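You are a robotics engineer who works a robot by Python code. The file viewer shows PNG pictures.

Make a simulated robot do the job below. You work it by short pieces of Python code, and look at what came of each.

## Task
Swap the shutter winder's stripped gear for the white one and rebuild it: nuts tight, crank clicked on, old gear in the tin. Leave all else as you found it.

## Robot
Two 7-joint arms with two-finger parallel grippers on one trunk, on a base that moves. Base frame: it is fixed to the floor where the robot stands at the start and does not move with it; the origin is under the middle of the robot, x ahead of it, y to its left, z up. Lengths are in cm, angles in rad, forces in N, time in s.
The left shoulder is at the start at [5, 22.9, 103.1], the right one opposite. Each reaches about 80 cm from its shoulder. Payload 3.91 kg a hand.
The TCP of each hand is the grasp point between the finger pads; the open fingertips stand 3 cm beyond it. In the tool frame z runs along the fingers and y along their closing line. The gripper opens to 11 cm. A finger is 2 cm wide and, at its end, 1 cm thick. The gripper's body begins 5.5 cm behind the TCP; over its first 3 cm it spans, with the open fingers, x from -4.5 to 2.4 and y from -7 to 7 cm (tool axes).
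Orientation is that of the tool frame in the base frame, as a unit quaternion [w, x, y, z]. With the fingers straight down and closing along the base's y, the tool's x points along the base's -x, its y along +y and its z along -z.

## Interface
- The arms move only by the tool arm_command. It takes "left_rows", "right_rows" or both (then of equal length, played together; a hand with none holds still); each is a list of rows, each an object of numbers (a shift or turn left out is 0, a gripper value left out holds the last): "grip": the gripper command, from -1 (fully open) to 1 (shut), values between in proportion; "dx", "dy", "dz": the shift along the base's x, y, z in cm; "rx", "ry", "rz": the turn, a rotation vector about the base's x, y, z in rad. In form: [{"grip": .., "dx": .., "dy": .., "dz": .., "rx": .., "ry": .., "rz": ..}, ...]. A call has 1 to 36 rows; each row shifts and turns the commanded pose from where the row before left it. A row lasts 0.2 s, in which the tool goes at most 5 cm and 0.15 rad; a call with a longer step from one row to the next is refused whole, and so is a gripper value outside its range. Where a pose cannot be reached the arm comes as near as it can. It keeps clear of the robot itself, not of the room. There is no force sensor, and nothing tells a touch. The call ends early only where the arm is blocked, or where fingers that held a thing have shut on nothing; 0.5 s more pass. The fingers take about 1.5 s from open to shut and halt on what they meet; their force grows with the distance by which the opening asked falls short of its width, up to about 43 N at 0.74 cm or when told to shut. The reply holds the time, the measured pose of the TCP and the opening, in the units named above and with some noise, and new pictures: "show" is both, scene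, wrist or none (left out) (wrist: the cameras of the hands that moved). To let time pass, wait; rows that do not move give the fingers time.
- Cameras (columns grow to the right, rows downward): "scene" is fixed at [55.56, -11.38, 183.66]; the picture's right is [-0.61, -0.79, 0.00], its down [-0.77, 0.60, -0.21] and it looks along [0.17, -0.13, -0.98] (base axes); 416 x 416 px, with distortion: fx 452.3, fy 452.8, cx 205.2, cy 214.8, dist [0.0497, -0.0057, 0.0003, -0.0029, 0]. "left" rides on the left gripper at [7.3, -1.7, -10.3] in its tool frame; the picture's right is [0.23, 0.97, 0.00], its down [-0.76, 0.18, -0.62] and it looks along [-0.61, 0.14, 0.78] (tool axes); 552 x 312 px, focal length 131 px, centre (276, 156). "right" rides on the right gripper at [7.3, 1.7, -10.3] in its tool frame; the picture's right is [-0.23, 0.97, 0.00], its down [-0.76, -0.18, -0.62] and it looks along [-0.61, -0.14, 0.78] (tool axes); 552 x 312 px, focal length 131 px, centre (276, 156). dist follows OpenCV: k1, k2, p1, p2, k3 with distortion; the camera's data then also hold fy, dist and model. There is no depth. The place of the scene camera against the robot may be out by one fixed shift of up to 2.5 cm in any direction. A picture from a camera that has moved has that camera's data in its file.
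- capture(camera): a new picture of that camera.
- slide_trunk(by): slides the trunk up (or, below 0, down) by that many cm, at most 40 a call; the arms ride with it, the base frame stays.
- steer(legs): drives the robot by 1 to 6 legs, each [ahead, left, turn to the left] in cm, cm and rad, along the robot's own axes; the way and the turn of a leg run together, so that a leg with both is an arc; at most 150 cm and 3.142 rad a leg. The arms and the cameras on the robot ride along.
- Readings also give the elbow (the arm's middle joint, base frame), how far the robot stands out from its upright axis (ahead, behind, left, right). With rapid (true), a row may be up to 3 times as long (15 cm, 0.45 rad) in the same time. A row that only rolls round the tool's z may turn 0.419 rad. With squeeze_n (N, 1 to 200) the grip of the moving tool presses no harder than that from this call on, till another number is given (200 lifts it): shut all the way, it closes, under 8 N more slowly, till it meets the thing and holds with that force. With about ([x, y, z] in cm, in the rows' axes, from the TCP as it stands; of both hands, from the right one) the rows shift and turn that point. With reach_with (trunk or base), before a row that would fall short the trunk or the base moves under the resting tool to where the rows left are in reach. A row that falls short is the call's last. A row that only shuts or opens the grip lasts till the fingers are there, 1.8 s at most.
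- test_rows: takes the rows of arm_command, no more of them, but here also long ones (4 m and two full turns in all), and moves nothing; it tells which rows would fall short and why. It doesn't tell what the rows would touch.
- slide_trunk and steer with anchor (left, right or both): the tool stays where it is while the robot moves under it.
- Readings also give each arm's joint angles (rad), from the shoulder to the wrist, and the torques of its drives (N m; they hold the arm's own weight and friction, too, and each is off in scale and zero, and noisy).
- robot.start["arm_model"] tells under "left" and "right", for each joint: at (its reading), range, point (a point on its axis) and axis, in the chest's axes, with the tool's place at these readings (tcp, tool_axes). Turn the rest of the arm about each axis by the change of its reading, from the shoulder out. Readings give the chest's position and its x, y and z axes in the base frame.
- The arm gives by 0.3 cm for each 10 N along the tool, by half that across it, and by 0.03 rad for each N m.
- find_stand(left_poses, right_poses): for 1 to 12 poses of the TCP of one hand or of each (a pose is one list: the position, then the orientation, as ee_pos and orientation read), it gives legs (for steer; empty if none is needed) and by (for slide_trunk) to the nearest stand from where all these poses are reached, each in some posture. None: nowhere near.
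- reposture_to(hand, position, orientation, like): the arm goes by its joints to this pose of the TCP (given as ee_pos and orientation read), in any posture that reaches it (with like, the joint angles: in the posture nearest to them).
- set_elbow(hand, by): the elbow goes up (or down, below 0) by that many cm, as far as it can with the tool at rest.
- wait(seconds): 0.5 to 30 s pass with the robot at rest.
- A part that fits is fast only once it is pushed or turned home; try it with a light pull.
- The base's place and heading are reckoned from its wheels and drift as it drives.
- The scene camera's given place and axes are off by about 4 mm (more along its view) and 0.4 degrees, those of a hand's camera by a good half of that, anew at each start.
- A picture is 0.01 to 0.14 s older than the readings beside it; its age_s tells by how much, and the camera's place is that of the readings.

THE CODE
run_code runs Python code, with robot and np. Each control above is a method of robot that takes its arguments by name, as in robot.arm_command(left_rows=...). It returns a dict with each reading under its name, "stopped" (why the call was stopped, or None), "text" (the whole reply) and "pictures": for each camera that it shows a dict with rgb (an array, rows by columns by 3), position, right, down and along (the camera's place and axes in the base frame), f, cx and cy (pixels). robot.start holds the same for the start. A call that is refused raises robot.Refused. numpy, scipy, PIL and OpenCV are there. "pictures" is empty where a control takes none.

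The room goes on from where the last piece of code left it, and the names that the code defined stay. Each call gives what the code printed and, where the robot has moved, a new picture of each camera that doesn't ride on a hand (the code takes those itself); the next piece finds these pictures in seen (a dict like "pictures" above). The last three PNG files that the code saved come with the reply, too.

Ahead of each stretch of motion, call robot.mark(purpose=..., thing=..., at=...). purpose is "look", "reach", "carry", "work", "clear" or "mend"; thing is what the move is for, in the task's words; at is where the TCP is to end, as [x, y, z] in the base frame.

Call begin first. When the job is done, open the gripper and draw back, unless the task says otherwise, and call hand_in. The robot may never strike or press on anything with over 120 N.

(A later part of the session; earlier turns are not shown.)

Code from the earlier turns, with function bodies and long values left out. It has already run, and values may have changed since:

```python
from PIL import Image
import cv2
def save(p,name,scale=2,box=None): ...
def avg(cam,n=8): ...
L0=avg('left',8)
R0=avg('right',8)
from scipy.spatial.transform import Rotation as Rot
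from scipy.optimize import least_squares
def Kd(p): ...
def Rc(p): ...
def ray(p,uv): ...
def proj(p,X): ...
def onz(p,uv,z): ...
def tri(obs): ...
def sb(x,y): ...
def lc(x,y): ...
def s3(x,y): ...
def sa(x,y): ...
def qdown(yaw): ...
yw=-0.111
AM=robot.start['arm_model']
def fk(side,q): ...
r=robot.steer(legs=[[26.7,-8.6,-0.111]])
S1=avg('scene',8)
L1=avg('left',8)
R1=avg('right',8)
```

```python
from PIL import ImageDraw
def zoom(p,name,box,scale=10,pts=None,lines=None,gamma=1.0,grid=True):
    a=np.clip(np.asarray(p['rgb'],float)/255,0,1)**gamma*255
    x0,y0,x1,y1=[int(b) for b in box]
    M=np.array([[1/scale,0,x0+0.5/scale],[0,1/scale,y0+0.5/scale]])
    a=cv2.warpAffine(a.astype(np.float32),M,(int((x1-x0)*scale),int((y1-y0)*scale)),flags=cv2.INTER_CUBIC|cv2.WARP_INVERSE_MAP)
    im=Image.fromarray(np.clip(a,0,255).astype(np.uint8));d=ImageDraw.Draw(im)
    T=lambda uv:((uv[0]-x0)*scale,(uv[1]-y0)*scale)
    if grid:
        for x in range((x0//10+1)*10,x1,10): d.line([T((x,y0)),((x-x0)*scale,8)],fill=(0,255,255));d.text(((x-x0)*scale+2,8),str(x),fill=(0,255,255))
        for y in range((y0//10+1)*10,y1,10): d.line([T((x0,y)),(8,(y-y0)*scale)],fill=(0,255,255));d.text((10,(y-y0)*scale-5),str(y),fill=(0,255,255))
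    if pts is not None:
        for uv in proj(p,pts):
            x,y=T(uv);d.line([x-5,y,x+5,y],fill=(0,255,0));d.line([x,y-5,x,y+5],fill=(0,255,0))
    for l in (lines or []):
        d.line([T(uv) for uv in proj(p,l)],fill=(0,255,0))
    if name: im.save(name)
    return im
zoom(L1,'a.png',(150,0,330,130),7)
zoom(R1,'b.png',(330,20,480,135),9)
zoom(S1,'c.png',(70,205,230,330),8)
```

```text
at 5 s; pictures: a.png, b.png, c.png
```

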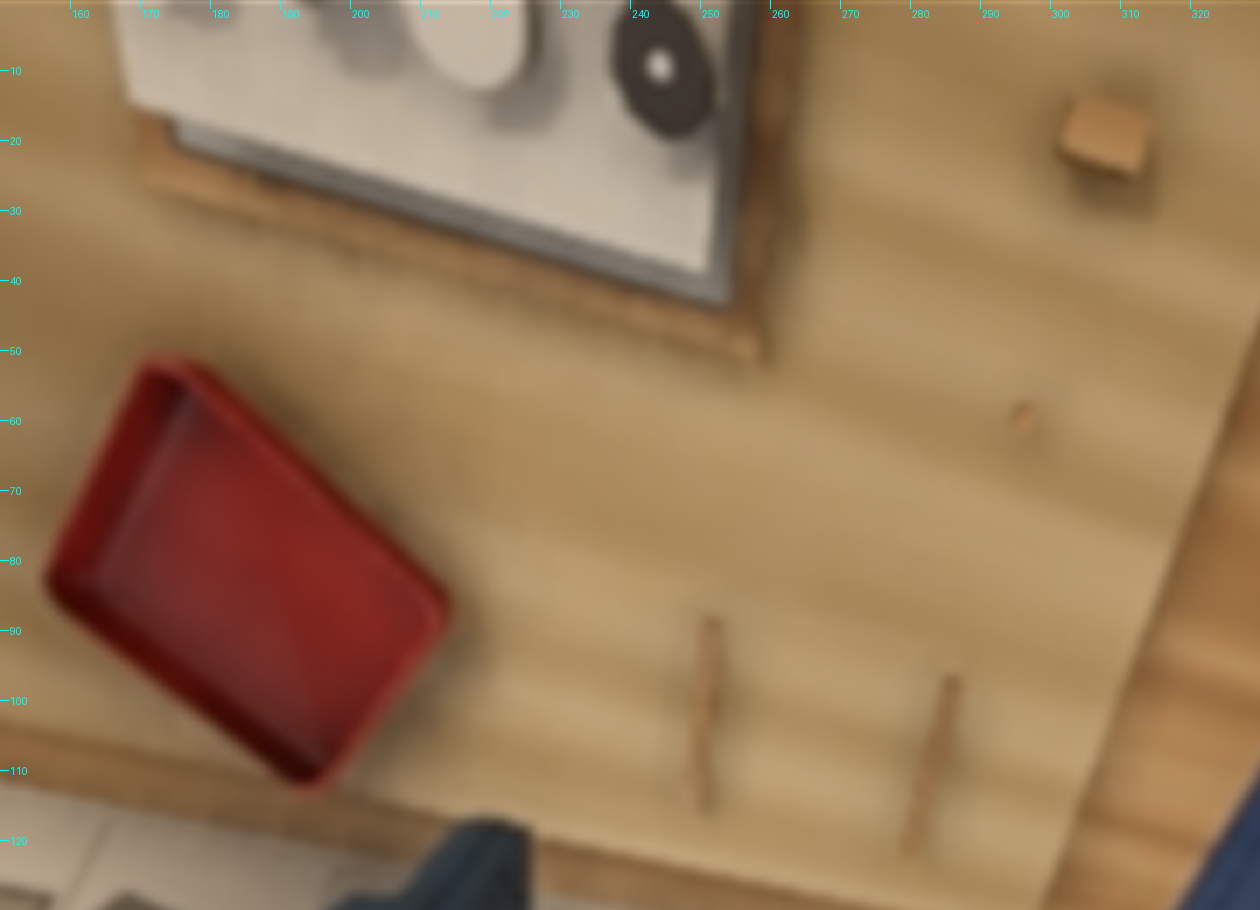

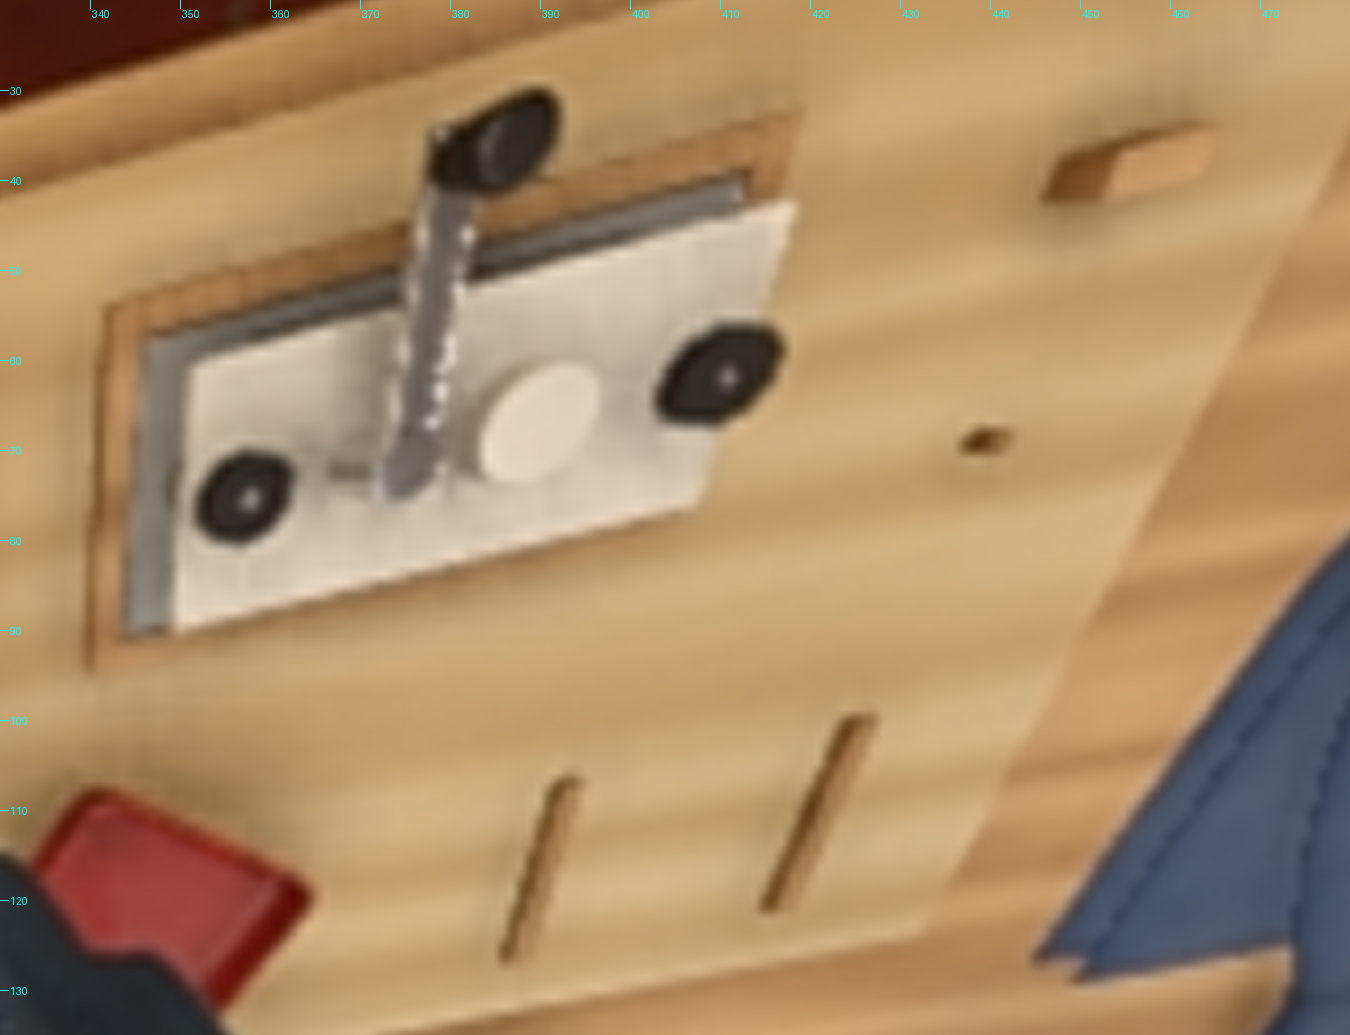

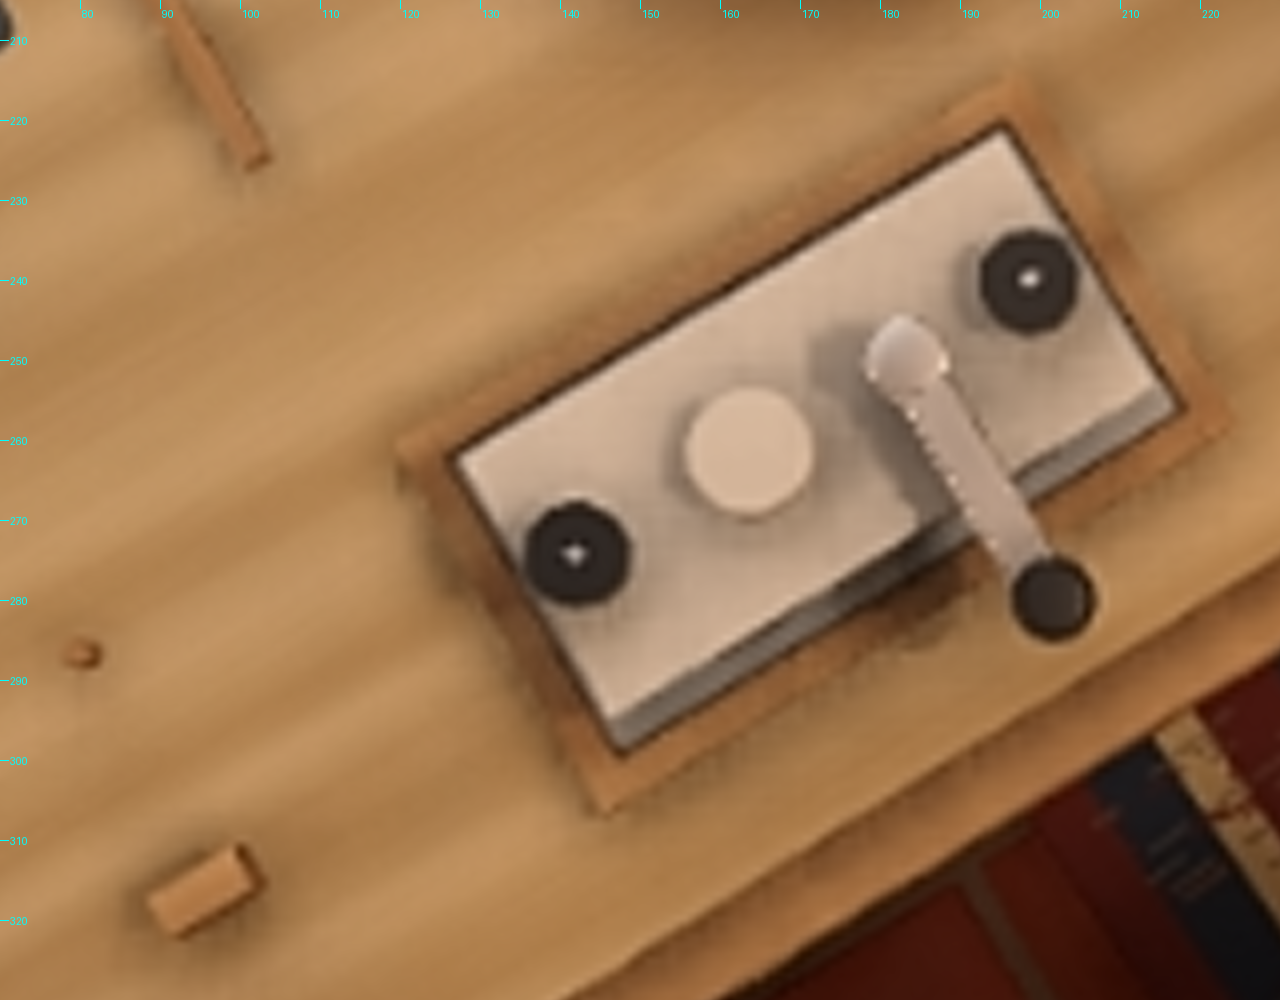

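```python
PICS={'S':(S1,'scene'),'L1':(L1,'left'),'R1':(R1,'right'),'L0':(L0,'left')}
OBS=[]
def add(pic,box,scale,d,sig=0.4):
    for n,(x,y) in d.items(): OBS.append((pic,n,np.array([box[0]+x/scale,box[1]+y/scale]),sig))
add('L1',(150,0),7,dict(studL=(659,67),cFL=(708,274),cFR=(130,101),blk=(1107,134),peg=(1024,415),r1n=(952,678),r2n=(712,619),fFL=(763,364),bFL=(729,309),bFR=(174,147)))
add('R1',(330,20),9,dict(studL=(729,377),studR=(250,498),cFL=(698,503),cFR=(172,634),cNR=(190,364),cNL=(797,201),knob=(539,423),ck=(520,135),hub=(409,462),blk=(1163,160),peg=(1003,436),r1n=(862,716),r2n=(570,777),fNR=(108,304),bNR=(145,340),bNL=(750,171),bFR=(122,638)))
add('S',(70,205),8,dict(studL=(575,553),studR=(1029,278),cFL=(455,461),cFR=(1003,128),cNR=(1153,384),cNL=(614,721),knob=(749,451),ck=(1054,599),hub=(906,358),blk=(201,890),peg=(79,653),r2n=(257,161),fFL=(394,443),fNR=(1233,422),bNR=(1185,409),bNL=(622,756)),0.3)
add('S',(25-.5,180-.5),10,dict(r1n=(352,700)))
add('S',(225-.5,80-.5),16,dict(gear=(386,394)),0.3)
add('L1',(-.5,-.5),2.5,dict(gear=(221,194),B1=(746,333),shL=(656,336),shR=(322,271)),0.8)
add('R1',(-.5,-.5),2.5,dict(gear=(707,367),B3=(628,168),shL=(989,343),shR=(738,388)),0.8)
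add('R1',(330,20),9,dict(B1=(925,928)),0.8)
add('S',(-.5,-.5),3,dict(B1=(24,671),B3=(1010,628),shL=(157,549),shR=(645,275)),0.6)
add('L0',(-.5,60-.5),5,dict(studL=(727,480),studR=(308,383),knob=(578,443),ck=(160,260),cNL=(778,392),fNR=(258,178)),0.8)
CAL={c:np.zeros(6) for c in ['scene','left','right']}
PTS={}
def corr(p,c,odo=None):
    q=dict(p);R=Rc(p);U,_,Vt=np.linalg.svd(R);R=U@Vt
    pos=np.array(p['position'])+R.T@c[3:6];R=Rot.from_rotvec(c[:3]).as_matrix()@R
    if odo is not None:
        Z=Rot.from_euler('z',odo[2]).as_matrix();c0=np.array([26,-10,0]);pos=Z@(pos-c0)+c0+[odo[0],odo[1],0];R=R@Z.T
    q['position']=pos;q['right'],q['down'],q['along']=R;return q
def BA(verbose=True):
    global ODO
    names=sorted({o[1] for o in OBS if sum(1 for k in OBS if k[1]==o[1])>1})
    ob=[o for o in OBS if o[1] in names]
    X0=[tri([(PICS[o[0]][0],o[2]) for o in ob if o[1]==n])[0] for n in names]
    cams=['scene','left','right']
    sg=np.r_[[.007]*3,[1.5]*3,[.004]*3,[.2]*3,[.004]*3,[.2]*3,.5,.5,.01]
    def res(x):
        P={k:corr(p,x[6*cams.index(c):6*cams.index(c)+6],x[18:21] if k=='L0' else None) for k,(p,c) in PICS.items()}
        X=x[21:].reshape(-1,3)
        return np.r_[np.concatenate([(proj(P[k],X[names.index(n)])[0]-uv)/s for k,n,uv,s in ob]),x[:21]/sg]
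    s=least_squares(res,np.r_[np.zeros(21),np.ravel(X0)],loss='soft_l1',f_scale=1.5)
    C=np.sqrt(np.diag(np.linalg.inv(s.jac.T@s.jac)))
    for i,c in enumerate(cams): CAL[c]=s.x[6*i:6*i+6];print(c,CAL[c][:3]*1000,CAL[c][3:],'+-',C[6*i+3:6*i+6])
    ODO=s.x[18:21];print('odo',ODO)
    for i,n in enumerate(names):
        PTS[n]=s.x[21+3*i:24+3*i]
        if verbose: print(n,PTS[n],C[21+3*i:24+3*i])
    r=s.fun[:-21].reshape(-1,2)
    print('rms',np.sqrt((r**2).mean()),[(o[0],o[1],np.round(e*o[3],1)) for o,e in zip(ob,r) if np.abs(e).max()>2])
BA()
```

```text
scene [ 4.709  0.813 -0.517] [ 0.038 -1.197 -0.642] +- [0.513 0.542 0.451]
left [-0.638 -4.797  1.774] [-0.138 -0.052  0.079] +- [0.204 0.177 0.184]
right [ 0.553  1.051 -2.045] [ 0.125 -0.012 -0.117] +- [0.205 0.174 0.184]
odo [-0.035 -0.017  0.001]
B1 [96.504 10.223 88.839] [0.386 0.391 0.627]
B3 [ 56.122 -47.583  88.618] [0.25  0.598 1.8  ]
bFR [ 72.559 -21.875  89.415] [0.211 0.23  0.412]
bNL [65.396 -3.937 89.439] [0.206 0.261 0.412]
bNR [ 63.551 -20.901  89.521] [0.203 0.227 0.454]
blk [69.062  6.289 90.651] [0.207 0.296 0.407]
cFL [73.685 -5.164 91.971] [0.202 0.247 0.38 ]
cFR [ 71.962 -21.348  92.149] [0.201 0.222 0.386]
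cNL [66.009 -4.423 91.869] [0.206 0.256 0.372]
cNR [ 64.367 -20.439  91.643] [0.198 0.225 0.423]
ck [ 61.265 -14.935  96.841] [0.192 0.227 0.299]
fFL [75.729 -3.843 88.29 ] [0.219 0.259 0.58 ]
fNR [ 62.466 -21.738  89.319] [0.202 0.229 0.385]
gear [ 86.055 -47.143  90.523] [0.305 0.343 0.543]
hub [ 68.388 -15.686  94.816] [0.196 0.228 0.375]
knob [ 69.11  -11.24   93.392] [0.197 0.234 0.347]
peg [75.972  5.503 89.754] [0.217 0.298 0.433]
r1n [85.041  4.539 89.191] [0.257 0.309 0.467]
r2n [83.942 -5.414 89.121] [0.242 0.259 0.44 ]
shL [98.509 -2.125 88.529] [0.412 0.314 0.657]
shR [ 94.177 -43.85   88.017] [0.378 0.357 0.606]
studL [69.719 -6.267 93.46 ] [0.195 0.239 0.342]
studR [ 68.247 -19.45   93.506] [0.195 0.223 0.347]
rms 0.5204749260015347 []
at 5 s; pictures: none, as the robot has not moved
```

```python
LAST=r
YAW=-0.111
Uv=np.array([np.cos(YAW),np.sin(YAW),0]);Vv=np.array([-np.sin(YAW),np.cos(YAW),0]);Zv=np.array([0,0,1.])
def Rq(q): return Rot.from_quat([q[1],q[2],q[3],q[0]])
def Rdown(yaw): return Rot.from_euler('z',yaw)*Rot.from_quat([0,1,0,0])
def G(gap): return float(np.clip(1-2*gap/11,-1,1))
c=robot.capture(camera='left');print(c.keys())
ps=[robot.capture(camera='left')['pictures']['left'] for _ in range(10)]
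print(np.array([np.r_[p['position'],p['along']*100,p['right']*100] for p in ps]))
def rows_for(p0,R0,wps,R1=None,n=None,v=3.5,gap=None,gap0=None,blend=3.0,rot_span=(0,1)):
    P=[np.array(p0,float)]+[np.array(w,float) for w in wps]
    pts=[P[0]]
    for i in range(1,len(P)-1):
        a,b,c=P[i-1],P[i],P[i+1]
        la,lc_=np.linalg.norm(a-b),np.linalg.norm(c-b)
        A=b+(a-b)/la*min(blend,la*.5);C=b+(c-b)/lc_*min(blend,lc_*.5)
        pts+=[(1-t)**2*A+2*t*(1-t)*b+t*t*C for t in np.linspace(0,1,12)]
    pts.append(P[-1]);pts=np.array(pts)
    s=np.r_[0,np.cumsum(np.linalg.norm(np.diff(pts,axis=0),axis=1)+1e-9)]
    rv=(R1*R0.inv()).as_rotvec() if isinstance(R1,Rot) else (np.zeros(3) if R1 is None else np.array(R1,float))
    if n is None: n=int(max(2,np.ceil(1.35*s[-1]/v),np.ceil(1.35*np.linalg.norm(rv)/0.14/(rot_span[1]-rot_span[0]))))
    t=np.linspace(0,1,n+1);a=.25
    f=np.where(t<a,t*t/(2*a),np.where(t>1-a,1-a-(1-t)**2/(2*a),t-a/2))/(1-a)
    Q=np.array([np.interp(f*s[-1],s,pts[:,k]) for k in range(3)]).T
    fr=np.clip((f-rot_span[0])/(rot_span[1]-rot_span[0]),0,1)
    rows=[]
    for i in range(n):
        d=Q[i+1]-Q[i];w=rv*(fr[i+1]-fr[i])
        row=dict(dx=float(d[0]),dy=float(d[1]),dz=float(d[2]),rx=float(w[0]),ry=float(w[1]),rz=float(w[2]))
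        if gap is not None: row['grip']=G(gap)
        rows.append(row)
    return rows
def cur(h): return np.array(LAST[h+'_ee_pos']),Rq(LAST[h+'_orientation'])
hub=PTS['hub']
lr=rows_for(*cur('left'),[[hub[0],hub[1],107],[hub[0],hub[1],101]],Rdown(YAW),gap=4.5)
rr=rows_for(*cur('right'),[[65.5,-37,103]],Rdown(YAW),n=len(lr),gap=4.5)
print(len(lr));print(robot.test_rows(left_rows=lr,right_rows=rr))
```

```text
dict_keys(['stopped', 'text', 'taken', 'pictures'])
[[ 75.1    0.37 129.84  61.89   7.1  -78.22 -11.35  99.36   0.04]
 [ 75.1    0.37 129.84  61.89   7.1  -78.22 -11.35  99.36   0.04]
 [ 75.1    0.37 129.84  61.89   7.1  -78.22 -11.35  99.36   0.04]
 [ 75.1    0.37 129.84  61.89   7.1  -78.22 -11.35  99.36   0.04]
 [ 75.1    0.37 129.84  61.89   7.1  -78.22 -11.35  99.36   0.04]
 [ 75.1    0.37 129.84  61.89   7.1  -78.22 -11.35  99.36   0.04]
 [ 75.1    0.37 129.84  61.89   7.1  -78.22 -11.35  99.36   0.04]
 [ 75.1    0.37 129.84  61.89   7.1  -78.22 -11.35  99.36   0.04]
 [ 75.1    0.37 129.84  61.89   7.1  -78.22 -11.35  99.36   0.04]
 [ 75.1    0.37 129.84  61.89   7.1  -78.22 -11.35  99.36   0.04]]
12
{'stopped': None, 'text': 'every row is in reach', 'every row is in reach': '', 'pictures': {}}
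at 5 s; pictures: scene
```

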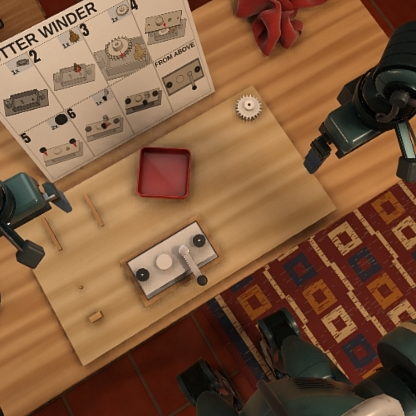

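```python
LOG=[]
def yawof(R):
    m=R.as_matrix();return np.arctan2(-m[1,0],-m[0,0])
def brief(r,hands=('left','right')):
    print('t',r['t'],'stopped',r['stopped'])
    for h in hands:
        R=Rq(r[h+'_orientation'])
        print(h,r[h+'_ee_pos'],'yaw %.3f'%yawof(R),'z',np.round(R.as_matrix()[:2,2],4),'gap',r[h+'_finger_gap'],'\n   q',r[h+'_joint angles'],'tq',r[h+'_joint torques'],'elb',r[h+'_elbow'])
CMD={h:[np.array(LAST[h+'_ee_pos']),Rq(LAST[h+'_orientation'])] for h in ['left','right']}
def do(left=None,right=None,quiet=False,**kw):
    global LAST
    a={}
    if left and right:
        n=max(len(left),len(right));left=left+[{'dx':0.}]*(n-len(left));right=right+[{'dx':0.}]*(n-len(right))
    if left:a['left_rows']=left
    if right:a['right_rows']=right
    r=robot.arm_command(**a,**kw);LAST=r;LOG.append(r)
    for h,rows in [('left',left),('right',right)]:
        for w in rows or []:
            CMD[h][0]=CMD[h][0]+np.array([w.get(k,0) for k in ('dx','dy','dz')])
            CMD[h][1]=Rot.from_rotvec([w.get(k,0) for k in ('rx','ry','rz')])*CMD[h][1]
    hs=[h for h,x in [('left',left),('right',right)] if x]
    if not quiet or r['stopped']:
        brief(r,hs);print('cmd',[CMD[h][0] for h in hs],'chest',r['chest position'])
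    if r['stopped']: print(r['text'])
    return r
def snap(cam,key=None,n=6):
    p=avg(cam,n)
    if key: PICS[key]=(p,cam)
    return corr(p,CAL[cam])
def PC(key): return corr(PICS[key][0],CAL[PICS[key][1]])
robot.mark(purpose='reach',thing='crank',at=[68.4,-15.7,96.6])
r=do(lr,rr);print(r['text'])
L2=snap('left','L2');R2=snap('right','R2')
save(L2,'a.png',2.5);save(R2,'b.png',2.5)
```

```text
t 7.8 stopped None
left [68.33, -15.66, 100.8] yaw -0.116 z [-0.002  0.   ] gap 4.54 
   q [1.635, 0.251, -1.595, 1.656, 1.632, -1.56, 1.403] tq [20.24, 0.56, 7.05, -0.17, -0.06, 0.04, -0.07] elb [64.99, 14.48, 120.07]
right [65.54, -37.24, 103.04] yaw -0.114 z [-0.002  0.002] gap 4.51 
   q [-0.822, 2.398, 0.742, 1.962, -1.147, 1.159, -2.241] tq [12.34, 3.13, 3.59, -3.05, 0.07, 0.05, -0.04] elb [44.44, -55.58, 133.27]
cmd [array([ 68.388, -15.686, 101.   ]), array([ 65.5, -37. , 103. ])] chest [26.21, -10.23, 118.23]
t: 7.8
left_ee_pos: [68.33, -15.66, 100.8]
left_orientation: [-0.001, 0.058, 0.998, 0.0]
left_finger_gap: 4.54
left_joint angles: [1.635, 0.251, -1.595, 1.656, 1.632, -1.56, 1.403]
left_joint torques: [20.24, 0.56, 7.05, -0.17, -0.06, 0.04, -0.07]
left_elbow: [64.99, 14.48, 120.07]
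right_ee_pos: [65.54, -37.24, 103.04]
right_orientation: [-0.001, 0.057, 0.998, 0.001]
right_finger_gap: 4.51
right_joint angles: [-0.822, 2.398, 0.742, 1.962, -1.147, 1.159, -2.241]
right_joint torques: [12.34, 3.13, 3.59, -3.05, 0.07, 0.05, -0.04]
right_elbow: [44.44, -55.58, 133.27]
left joints allow a turn about the tool's z of: [4.363, -1.571]
right joints allow a turn about the tool's z of: [5.236, -0.873]
trunk travel left (down, up): [-40.1, 10.2]
robot x, y, heading: [26.19, -9.78, -0.115]
stands out: [46.9, 29.5, 33.8, 50.2]
chest position: [26.21, -10.23, 118.23]
chest axes: [[0.9933, -0.1157, 0.0], [0.1157, 0.9933, 0.0001], [0.0, -0.0002, 1.0]]
at 8 s; pictures: scene, a.png, b.png
```

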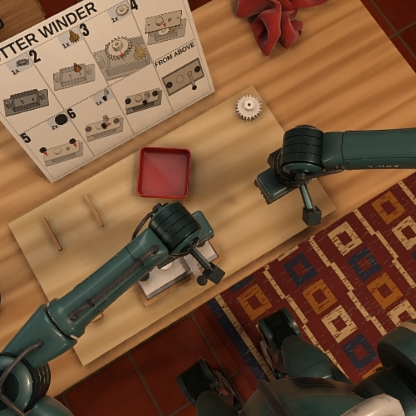

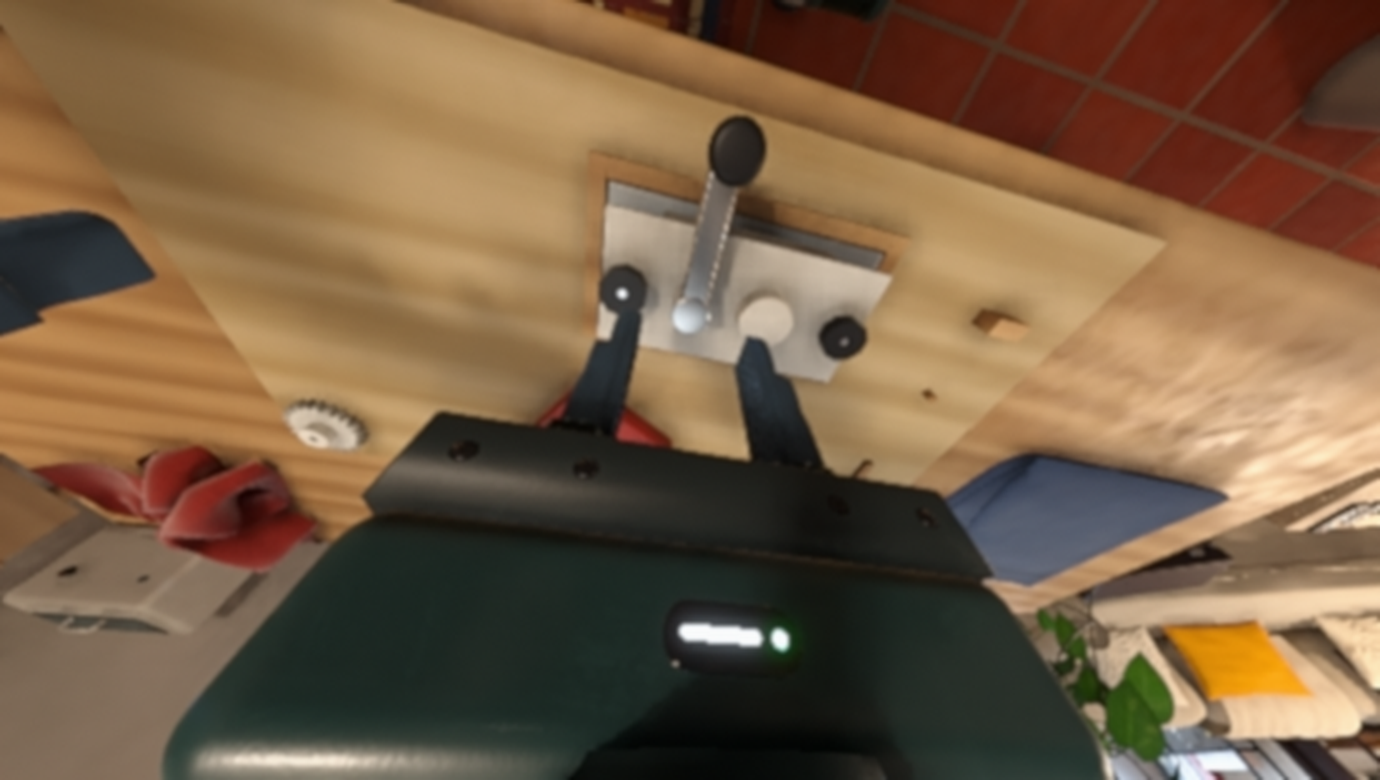

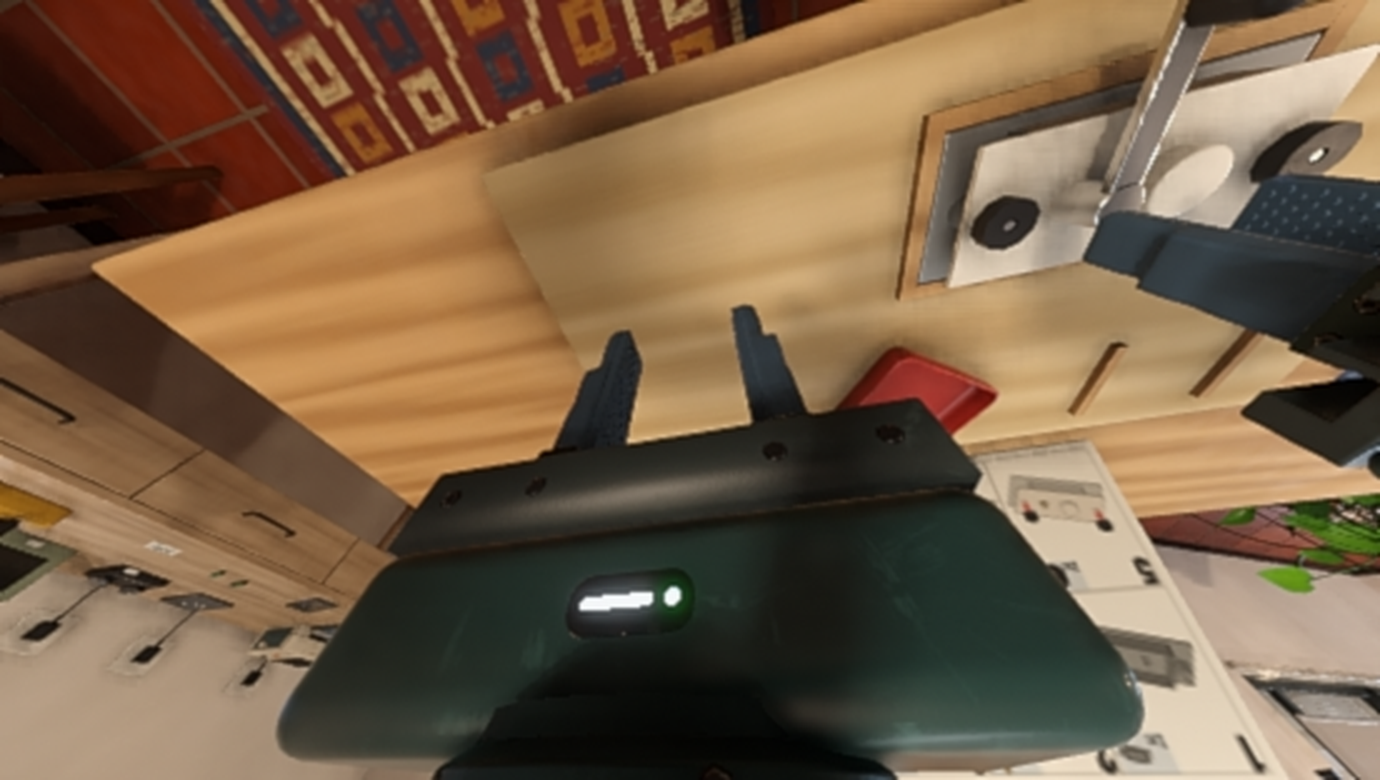

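```python
zoom(L2,'a.png',(225,40,425,170),7)
zoom(R2,'b.png',(352,0,552,130),7)
def tcp_from_cam(p,h):
    s=-1 if h=='left' else 1
    p0=(L0 if h=='left' else R0)
    return p['position']
for h,k in [('left','L2'),('right','R2')]:
    P,R=cur(h);p=PICS[k][0];print(h,R.inv().apply(p['position']-P),(Rc(p)@R.as_matrix()).ravel())
for h,p in [('left',L0),('right',R0)]:
    P,R=np.array(robot.start[h+'_ee_pos']),Rq(robot.start[h+'_orientation']);print(h,R.inv().apply(p['position']-P),(Rc(p)@R.as_matrix()).ravel())
```

```text
left [  7.267  -1.752 -10.305] [ 0.228  0.974 -0.001 -0.759  0.177 -0.626 -0.609  0.143  0.78 ]
right [  7.308   1.771 -10.211] [-0.229  0.973  0.002 -0.761 -0.178 -0.624 -0.607 -0.144  0.782]
left [  7.323  -1.495 -10.41 ] [ 0.225  0.974  0.001 -0.762  0.177 -0.622 -0.607  0.14   0.783]
right [  7.06    1.609 -10.413] [-0.228  0.974 -0.003 -0.761 -0.18  -0.624 -0.608 -0.139  0.782]
at 8 s; pictures: a.png, b.png
```

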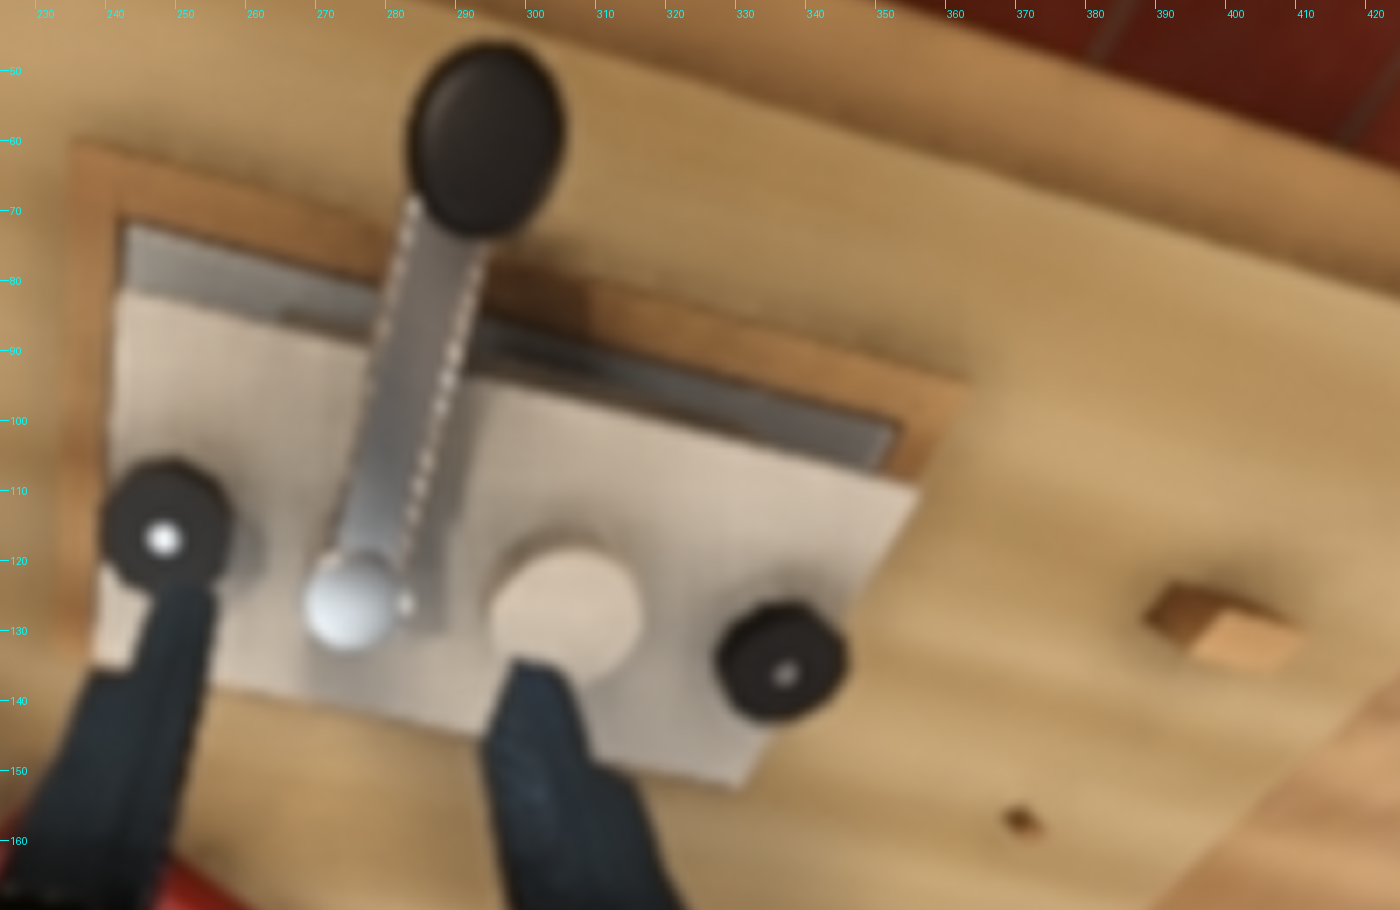

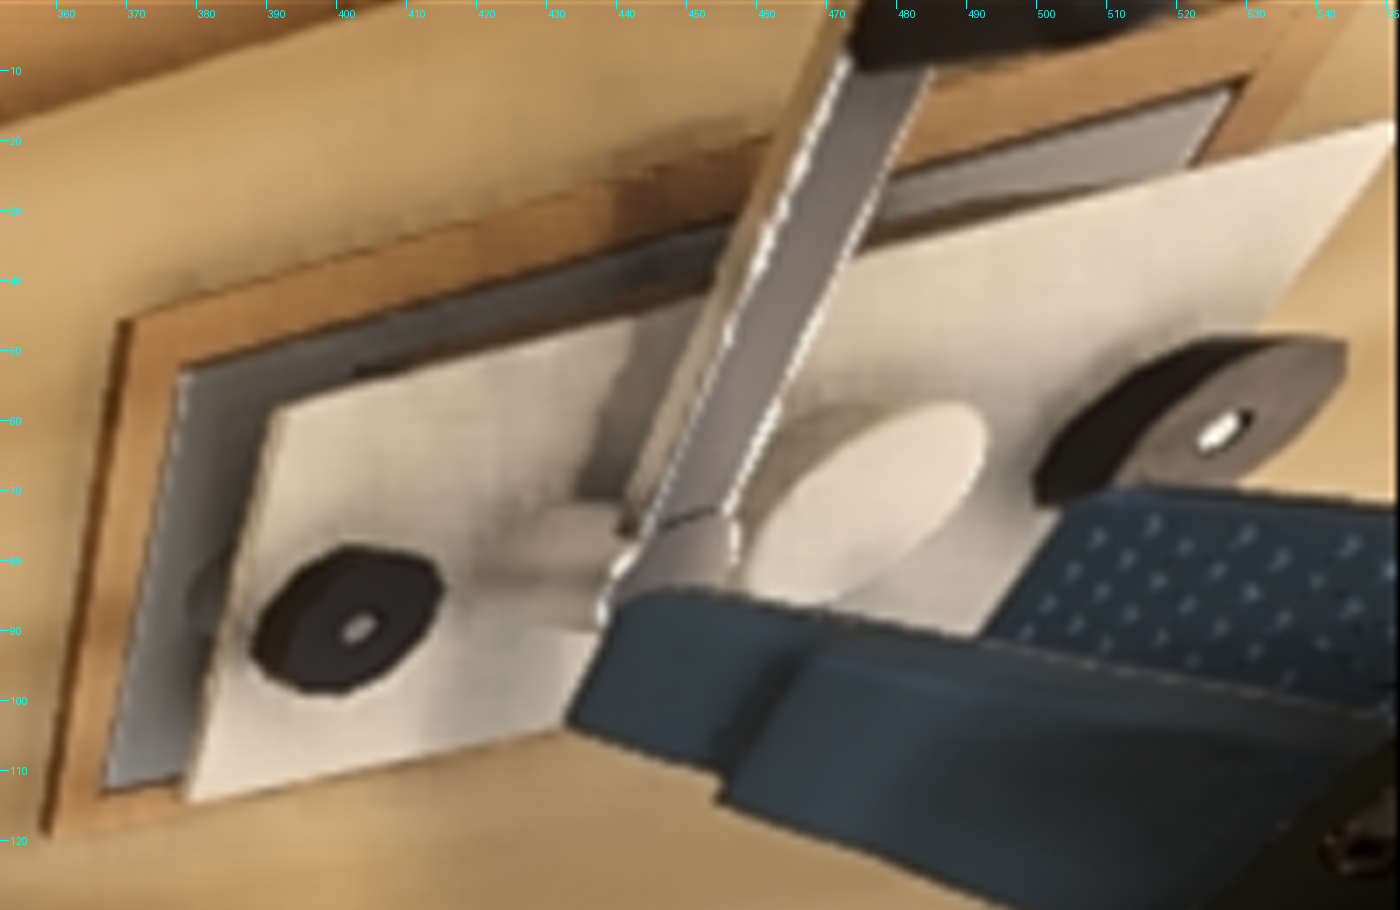

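```python
add('L2',(225,40),7,dict(studL=(786,675),studR=(164,539),cFL=(741,788),cFR=(91,665),cNR=(117,290),cNL=(921,489),knob=(567,619),ck=(487,140),hub=(353,603),blk=(1248,641),peg=(1034,829),fNR=(71,138),bNR=(123,219),bNL=(901,426),fNL=(974,383)))
add('R2',(352,0),7,dict(studL=(1220,432),studR=(359,629),cFR=(190,803),cNR=(284,410),knob=(867,508),fNR=(133,320),bNR=(182,372),bNL=(1236,87),bFR=(104,791)))
add('L2',(-.5,-.5),2.5,dict(gear=(313,438),B4=(1166,243)),0.8)
add('R2',(-.5,-.5),2.5,dict(B3=(484,176),shL=(1090,441),r2n=(1123,346)),0.8)
add('S',(-.5,-.5),3,dict(B4=(250,1096)),0.6)
add('S',(70,205),8,dict(fNL=(603,818)),0.5)
DP={}
def projf(p,X):
    c=(np.atleast_2d(X)-p['position'])@Rc(p).T;x=c[:,0]/c[:,2];y=c[:,1]/c[:,2]
    if 'dist' in p:
        k1,k2,p1,p2,k3=p['dist'];r2=x*x+y*y;f=1+k1*r2+k2*r2*r2
        x,y=x*f+2*p1*x*y+p2*(r2+2*x*x),y*f+p1*(r2+2*y*y)+2*p2*x*y
    return np.c_[x*p['f']+p['cx'],y*p.get('fy',p['f'])+p['cy']]
def BA(verbose=True,pn=0.07,rn=0.002):
    names=sorted({o[1] for o in OBS if sum(1 for k in OBS if k[1]==o[1])>1})
    ob=[o for o in OBS if o[1] in names]
    keys=[k for k in PICS if any(o[0]==k for o in ob)]
    X0=[tri([(PICS[o[0]][0],o[2]) for o in ob if o[1]==n])[0] for n in names]
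    cams=['scene','left','right']
    sg=np.r_[[.007]*3,[1.5]*3,[.004]*3,[.15]*3,[.004]*3,[.15]*3,.5,.5,.01,np.tile([rn]*3+[pn]*3,len(keys))];N=len(sg)
    g={k:[o for o in ob if o[0]==k] for k in keys};ob=sum(g.values(),[])
    gi={k:([names.index(o[1]) for o in v],np.array([o[2] for o in v]),np.array([o[3] for o in v])[:,None]) for k,v in g.items()}
    def res(x):
        X=x[N:].reshape(-1,3);out=[]
        for j,k in enumerate(keys):
            p,c=PICS[k];i=cams.index(c)
            P=corr(p,x[6*i:6*i+6]+x[21+6*j:27+6*j],x[18:21] if k=='L0' else None)
            out.append(((projf(P,X[gi[k][0]])-gi[k][1])/gi[k][2]).ravel())
        return np.r_[np.concatenate(out),x[:N]/sg]
    s=least_squares(res,np.r_[np.zeros(N),np.ravel(X0)],loss='soft_l1',f_scale=1.5,x_scale=np.r_[sg,np.ones(3*len(names))*.2])
    C=np.sqrt(np.diag(np.linalg.inv(s.jac.T@s.jac)))
    for i,c in enumerate(cams): CAL[c]=s.x[6*i:6*i+6];print(c,CAL[c][:3]*1000,CAL[c][3:],'+-',C[6*i+3:6*i+6])
    for j,k in enumerate(keys): DP[k]=s.x[21+6*j:27+6*j];print(k,DP[k][:3]*1000,DP[k][3:])
    for i,n in enumerate(names):
        PTS[n]=s.x[N+3*i:N+3+3*i]
        if verbose: print(n,PTS[n],C[N+3*i:N+3+3*i])
    r=s.fun[:-N].reshape(-1,2)
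    print('rms',np.sqrt((r**2).mean()),[(o[0],o[1],np.round(e*o[3],1)) for o,e in zip(ob,r) if np.abs(e).max()>2])
def PC(key): return corr(PICS[key][0],CAL[PICS[key][1]]+DP.get(key,0))
BA()
def circ(c,r,n=48,a0=0): 
    t=np.linspace(0,2*np.pi,n+1)+a0;return np.array(c)+np.c_[r*np.cos(t),r*np.sin(t),0*t]
def fingers(P,R,gap):
    return [P+R.apply([[-1,s*gap/2,0],[-1,s*gap/2,3],[1,s*gap/2,3],[1,s*(gap/2+1),3],[1,s*gap/2,3],[1,s*gap/2,0]]) for s in (-1,1)]
P,R=cur('left')
ln=fingers(P,R,4.54)+[circ(PTS['hub'],1),circ(PTS['knob'],1.6),circ(PTS['studL'],1.35),circ(PTS['studL']-[0,0,1.4],1.35),circ(PTS['studR'],1.35),circ(PTS['studR']-[0,0,1.4],1.35)]
zoom(PC('L2'),'a.png',(225,70,365,190),9,lines=ln)
zoom(PC('R2'),'b.png',(352,0,552,140),7,lines=ln)
```

```text
scene [ 5.818 -1.037 -0.605] [-0.053 -1.41  -0.527] +- [0.456 0.501 0.337]
left [-0.623 -1.717  2.593] [-0.125 -0.14   0.079] +- [0.15  0.148 0.135]
right [ 0.357  0.981 -0.54 ] [ 0.139  0.066 -0.125] +- [0.154 0.135 0.142]
S [ 0.419 -0.084 -0.049] [-0.    -0.003 -0.001]
L1 [-0.303  0.494  1.243] [-0.037  0.015 -0.047]
R1 [ 0.121  0.052 -1.055] [ 0.021  0.008 -0.026]
L0 [-0.021 -0.553 -0.378] [-0.005 -0.003  0.01 ]
L2 [ 0.168 -0.359 -0.179] [ 0.016 -0.041  0.056]
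R2 [-0.032  0.191  0.898] [0.005 0.005 0.002]
B1 [96.311  9.965 89.164] [0.321 0.301 0.492]
B3 [ 56.176 -47.647  88.703] [0.188 0.38  0.8  ]
B4 [62.991 13.639 89.002] [0.199 0.271 0.28 ]
bFR [ 72.457 -21.925  89.7  ] [0.171 0.169 0.22 ]
bNL [65.454 -4.073 89.727] [0.166 0.198 0.208]
bNR [ 63.572 -20.962  89.641] [0.155 0.164 0.22 ]
blk [69.021  6.089 90.9  ] [0.177 0.207 0.213]
cFL [73.644 -5.342 92.339] [0.17  0.183 0.208]
cFR [ 71.902 -21.436  92.423] [0.163 0.162 0.2  ]
cNL [66.018 -4.558 92.228] [0.169 0.196 0.222]
cNR [ 64.328 -20.555  92.161] [0.153 0.162 0.201]
ck [ 61.29  -15.019  97.043] [0.148 0.164 0.183]
fFL [75.651 -4.015 88.657] [0.186 0.192 0.472]
fNL [64.448 -2.786 89.567] [0.172 0.22  0.296]
fNR [ 62.411 -21.872  89.499] [0.154 0.162 0.211]
gear [ 85.883 -47.101  90.919] [0.227 0.246 0.307]
hub [ 68.374 -15.831  95.262] [0.163 0.167 0.23 ]
knob [ 69.067 -11.36   93.68 ] [0.159 0.174 0.181]
peg [75.897  5.313 89.972] [0.185 0.21  0.23 ]
r1n [84.907  4.308 89.53 ] [0.212 0.224 0.296]
r2n [83.791 -5.592 89.584] [0.192 0.193 0.242]
shL [98.51  -2.295 88.452] [0.28  0.239 0.329]
shR [ 93.961 -43.809  88.432] [0.296 0.296 0.448]
studL [69.676 -6.409 93.826] [0.161 0.178 0.178]
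studR [ 68.246 -19.562  93.707] [0.156 0.161 0.188]
rms 0.5704602710024154 [('S', 'cNL', array([-0.6, -0.1]))]
at 8 s; pictures: a.png, b.png
```

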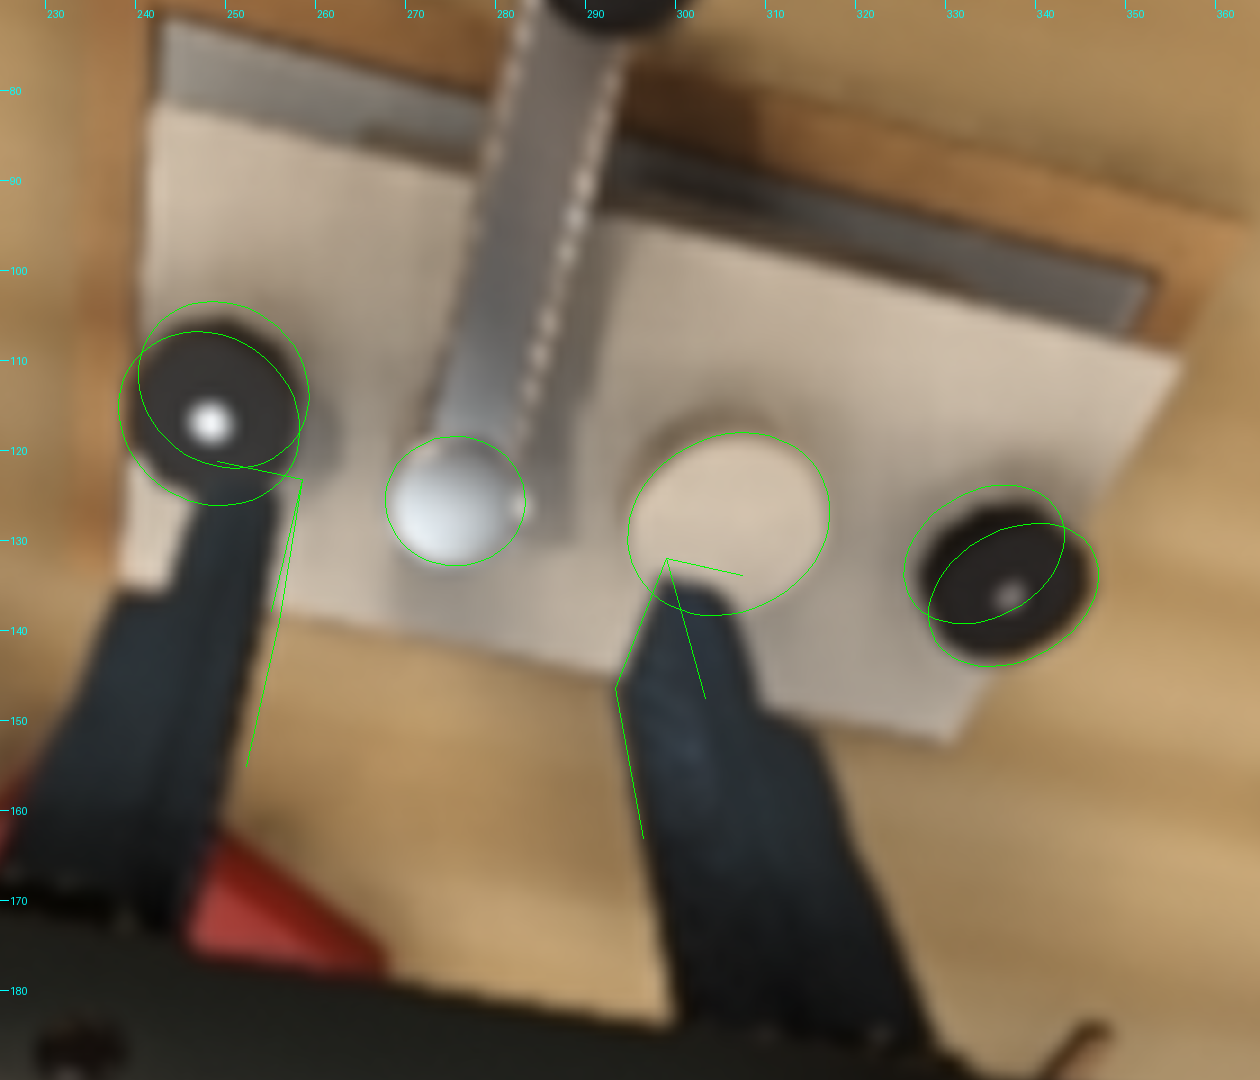

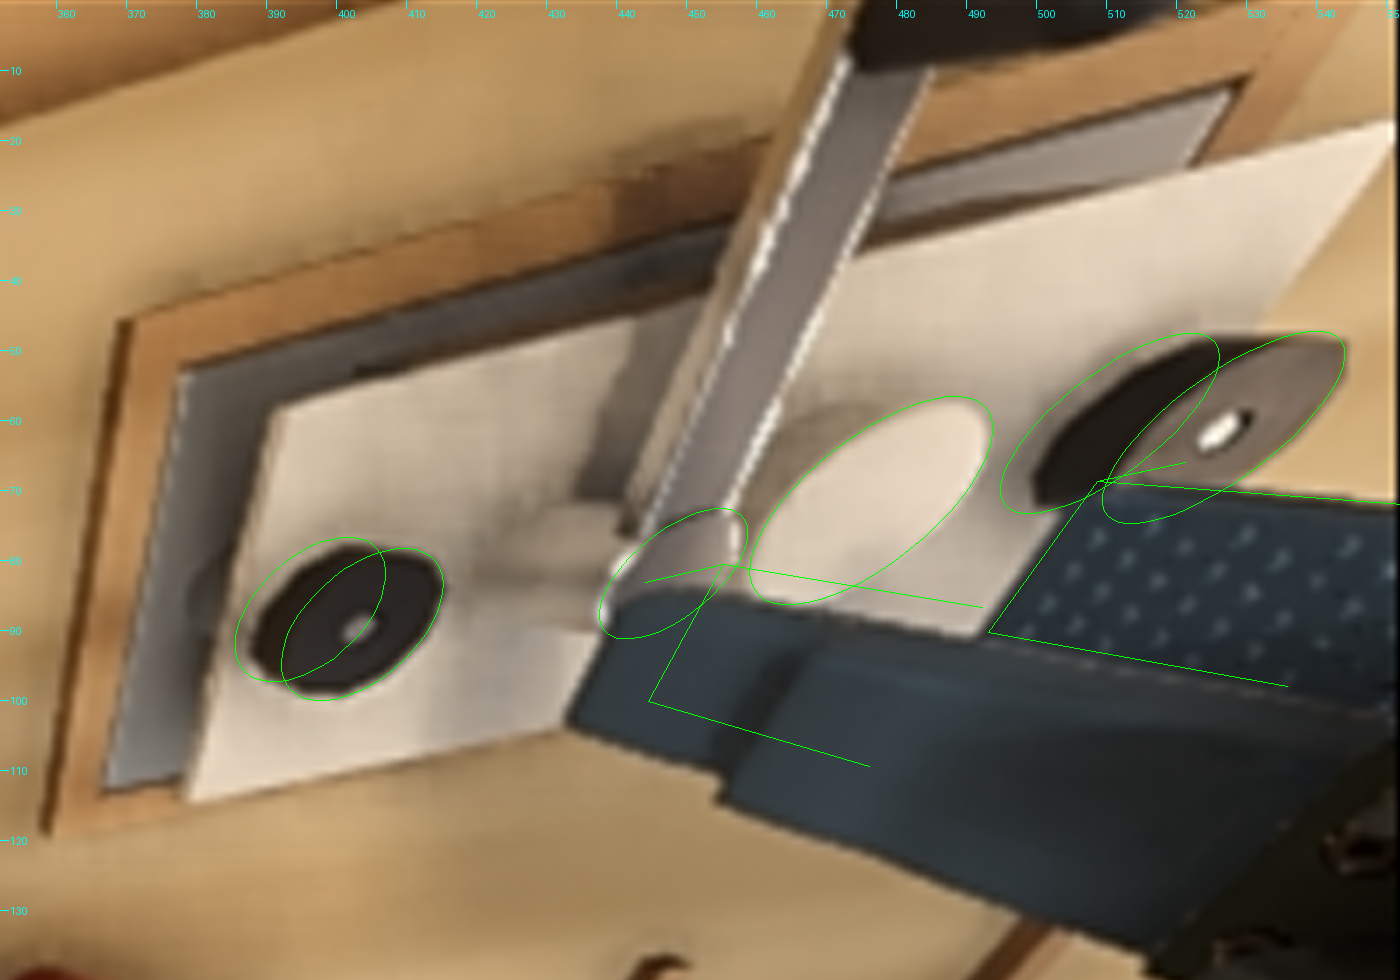

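```python
def jac(h,r,off=2.5):
    q=np.array(r[h+'_joint angles']);C=np.array(r['chest axes']).T
    p,R,_=fk(h,q);p=p+R[:,2]*off;J=np.zeros((6,7))
    for i in range(7):
        d=np.zeros(7);d[i]=1e-5;p2,R2_,_=fk(h,q+d);p2=p2+R2_[:,2]*off
        J[:3,i]=C@(p2-p)/1e-5/100;J[3:,i]=C@Rot.from_matrix(R2_@R.T).as_rotvec()/1e-5
    return J
SIG=np.array([.35,.3,.2,.2,.08,.08,.07])
def force(h,r,base,show=True):
    if isinstance(base,dict): base=[base]
    if isinstance(r,dict): r=[r]
    dt=np.mean([x[h+'_joint torques'] for x in r],0)-np.mean([b[h+'_joint torques'] for b in base],0)
    J=jac(h,r[-1])[[0,1,2,5]].T
    F=np.linalg.lstsq(J/SIG[:,None],dt/SIG,rcond=None)[0]
    if show: print('  force by hand (x,y,z,Tz):',np.round(F,2))
    return F
def rel(d,n=None,rv=None,gap=None,v=3.5):
    return rows_for([0,0,0],None,[d] if np.ndim(d)==1 else d,rv,n=n,gap=gap,v=v)
r0=do(rel([0.04,-0.07,-3.8],n=5,gap=3.2))
r1=do([{'grip':1.0}]);force('left',r1,r0)
L3=snap('left','L3');R3=snap('right','R3')
zoom(L3,'a.png',(200,20,400,200),6);zoom(R3,'b.png',(352,0,552,140),7)
```

```text
t 9.2 stopped None
left [68.48, -15.76, 97.21] yaw -0.116 z [-0.002  0.   ] gap 3.24 
   q [1.571, 0.248, -1.635, 1.653, 1.566, -1.508, 1.405] tq [19.4, 0.61, 6.42, -0.18, -0.25, 0.09, -0.14] elb [65.21, 14.19, 118.1]
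cmd [array([ 68.428, -15.756,  97.2  ])] chest [26.21, -10.21, 118.23]
t 10.0 stopped None
left [68.49, -15.75, 97.19] yaw -0.116 z [-0.002  0.   ] gap 1.87 
   q [1.571, 0.248, -1.637, 1.653, 1.566, -1.508, 1.405] tq [20.43, 0.65, 7.13, 0.32, -0.13, 0.03, -0.15] elb [65.21, 14.19, 118.1]
cmd [array([ 68.428, -15.756,  97.2  ])] chest [26.21, -10.21, 118.23]
  force by hand (x,y,z,Tz): [-0.74  0.35  2.76 -0.03]
at 10 s; pictures: scene, a.png, b.png
```

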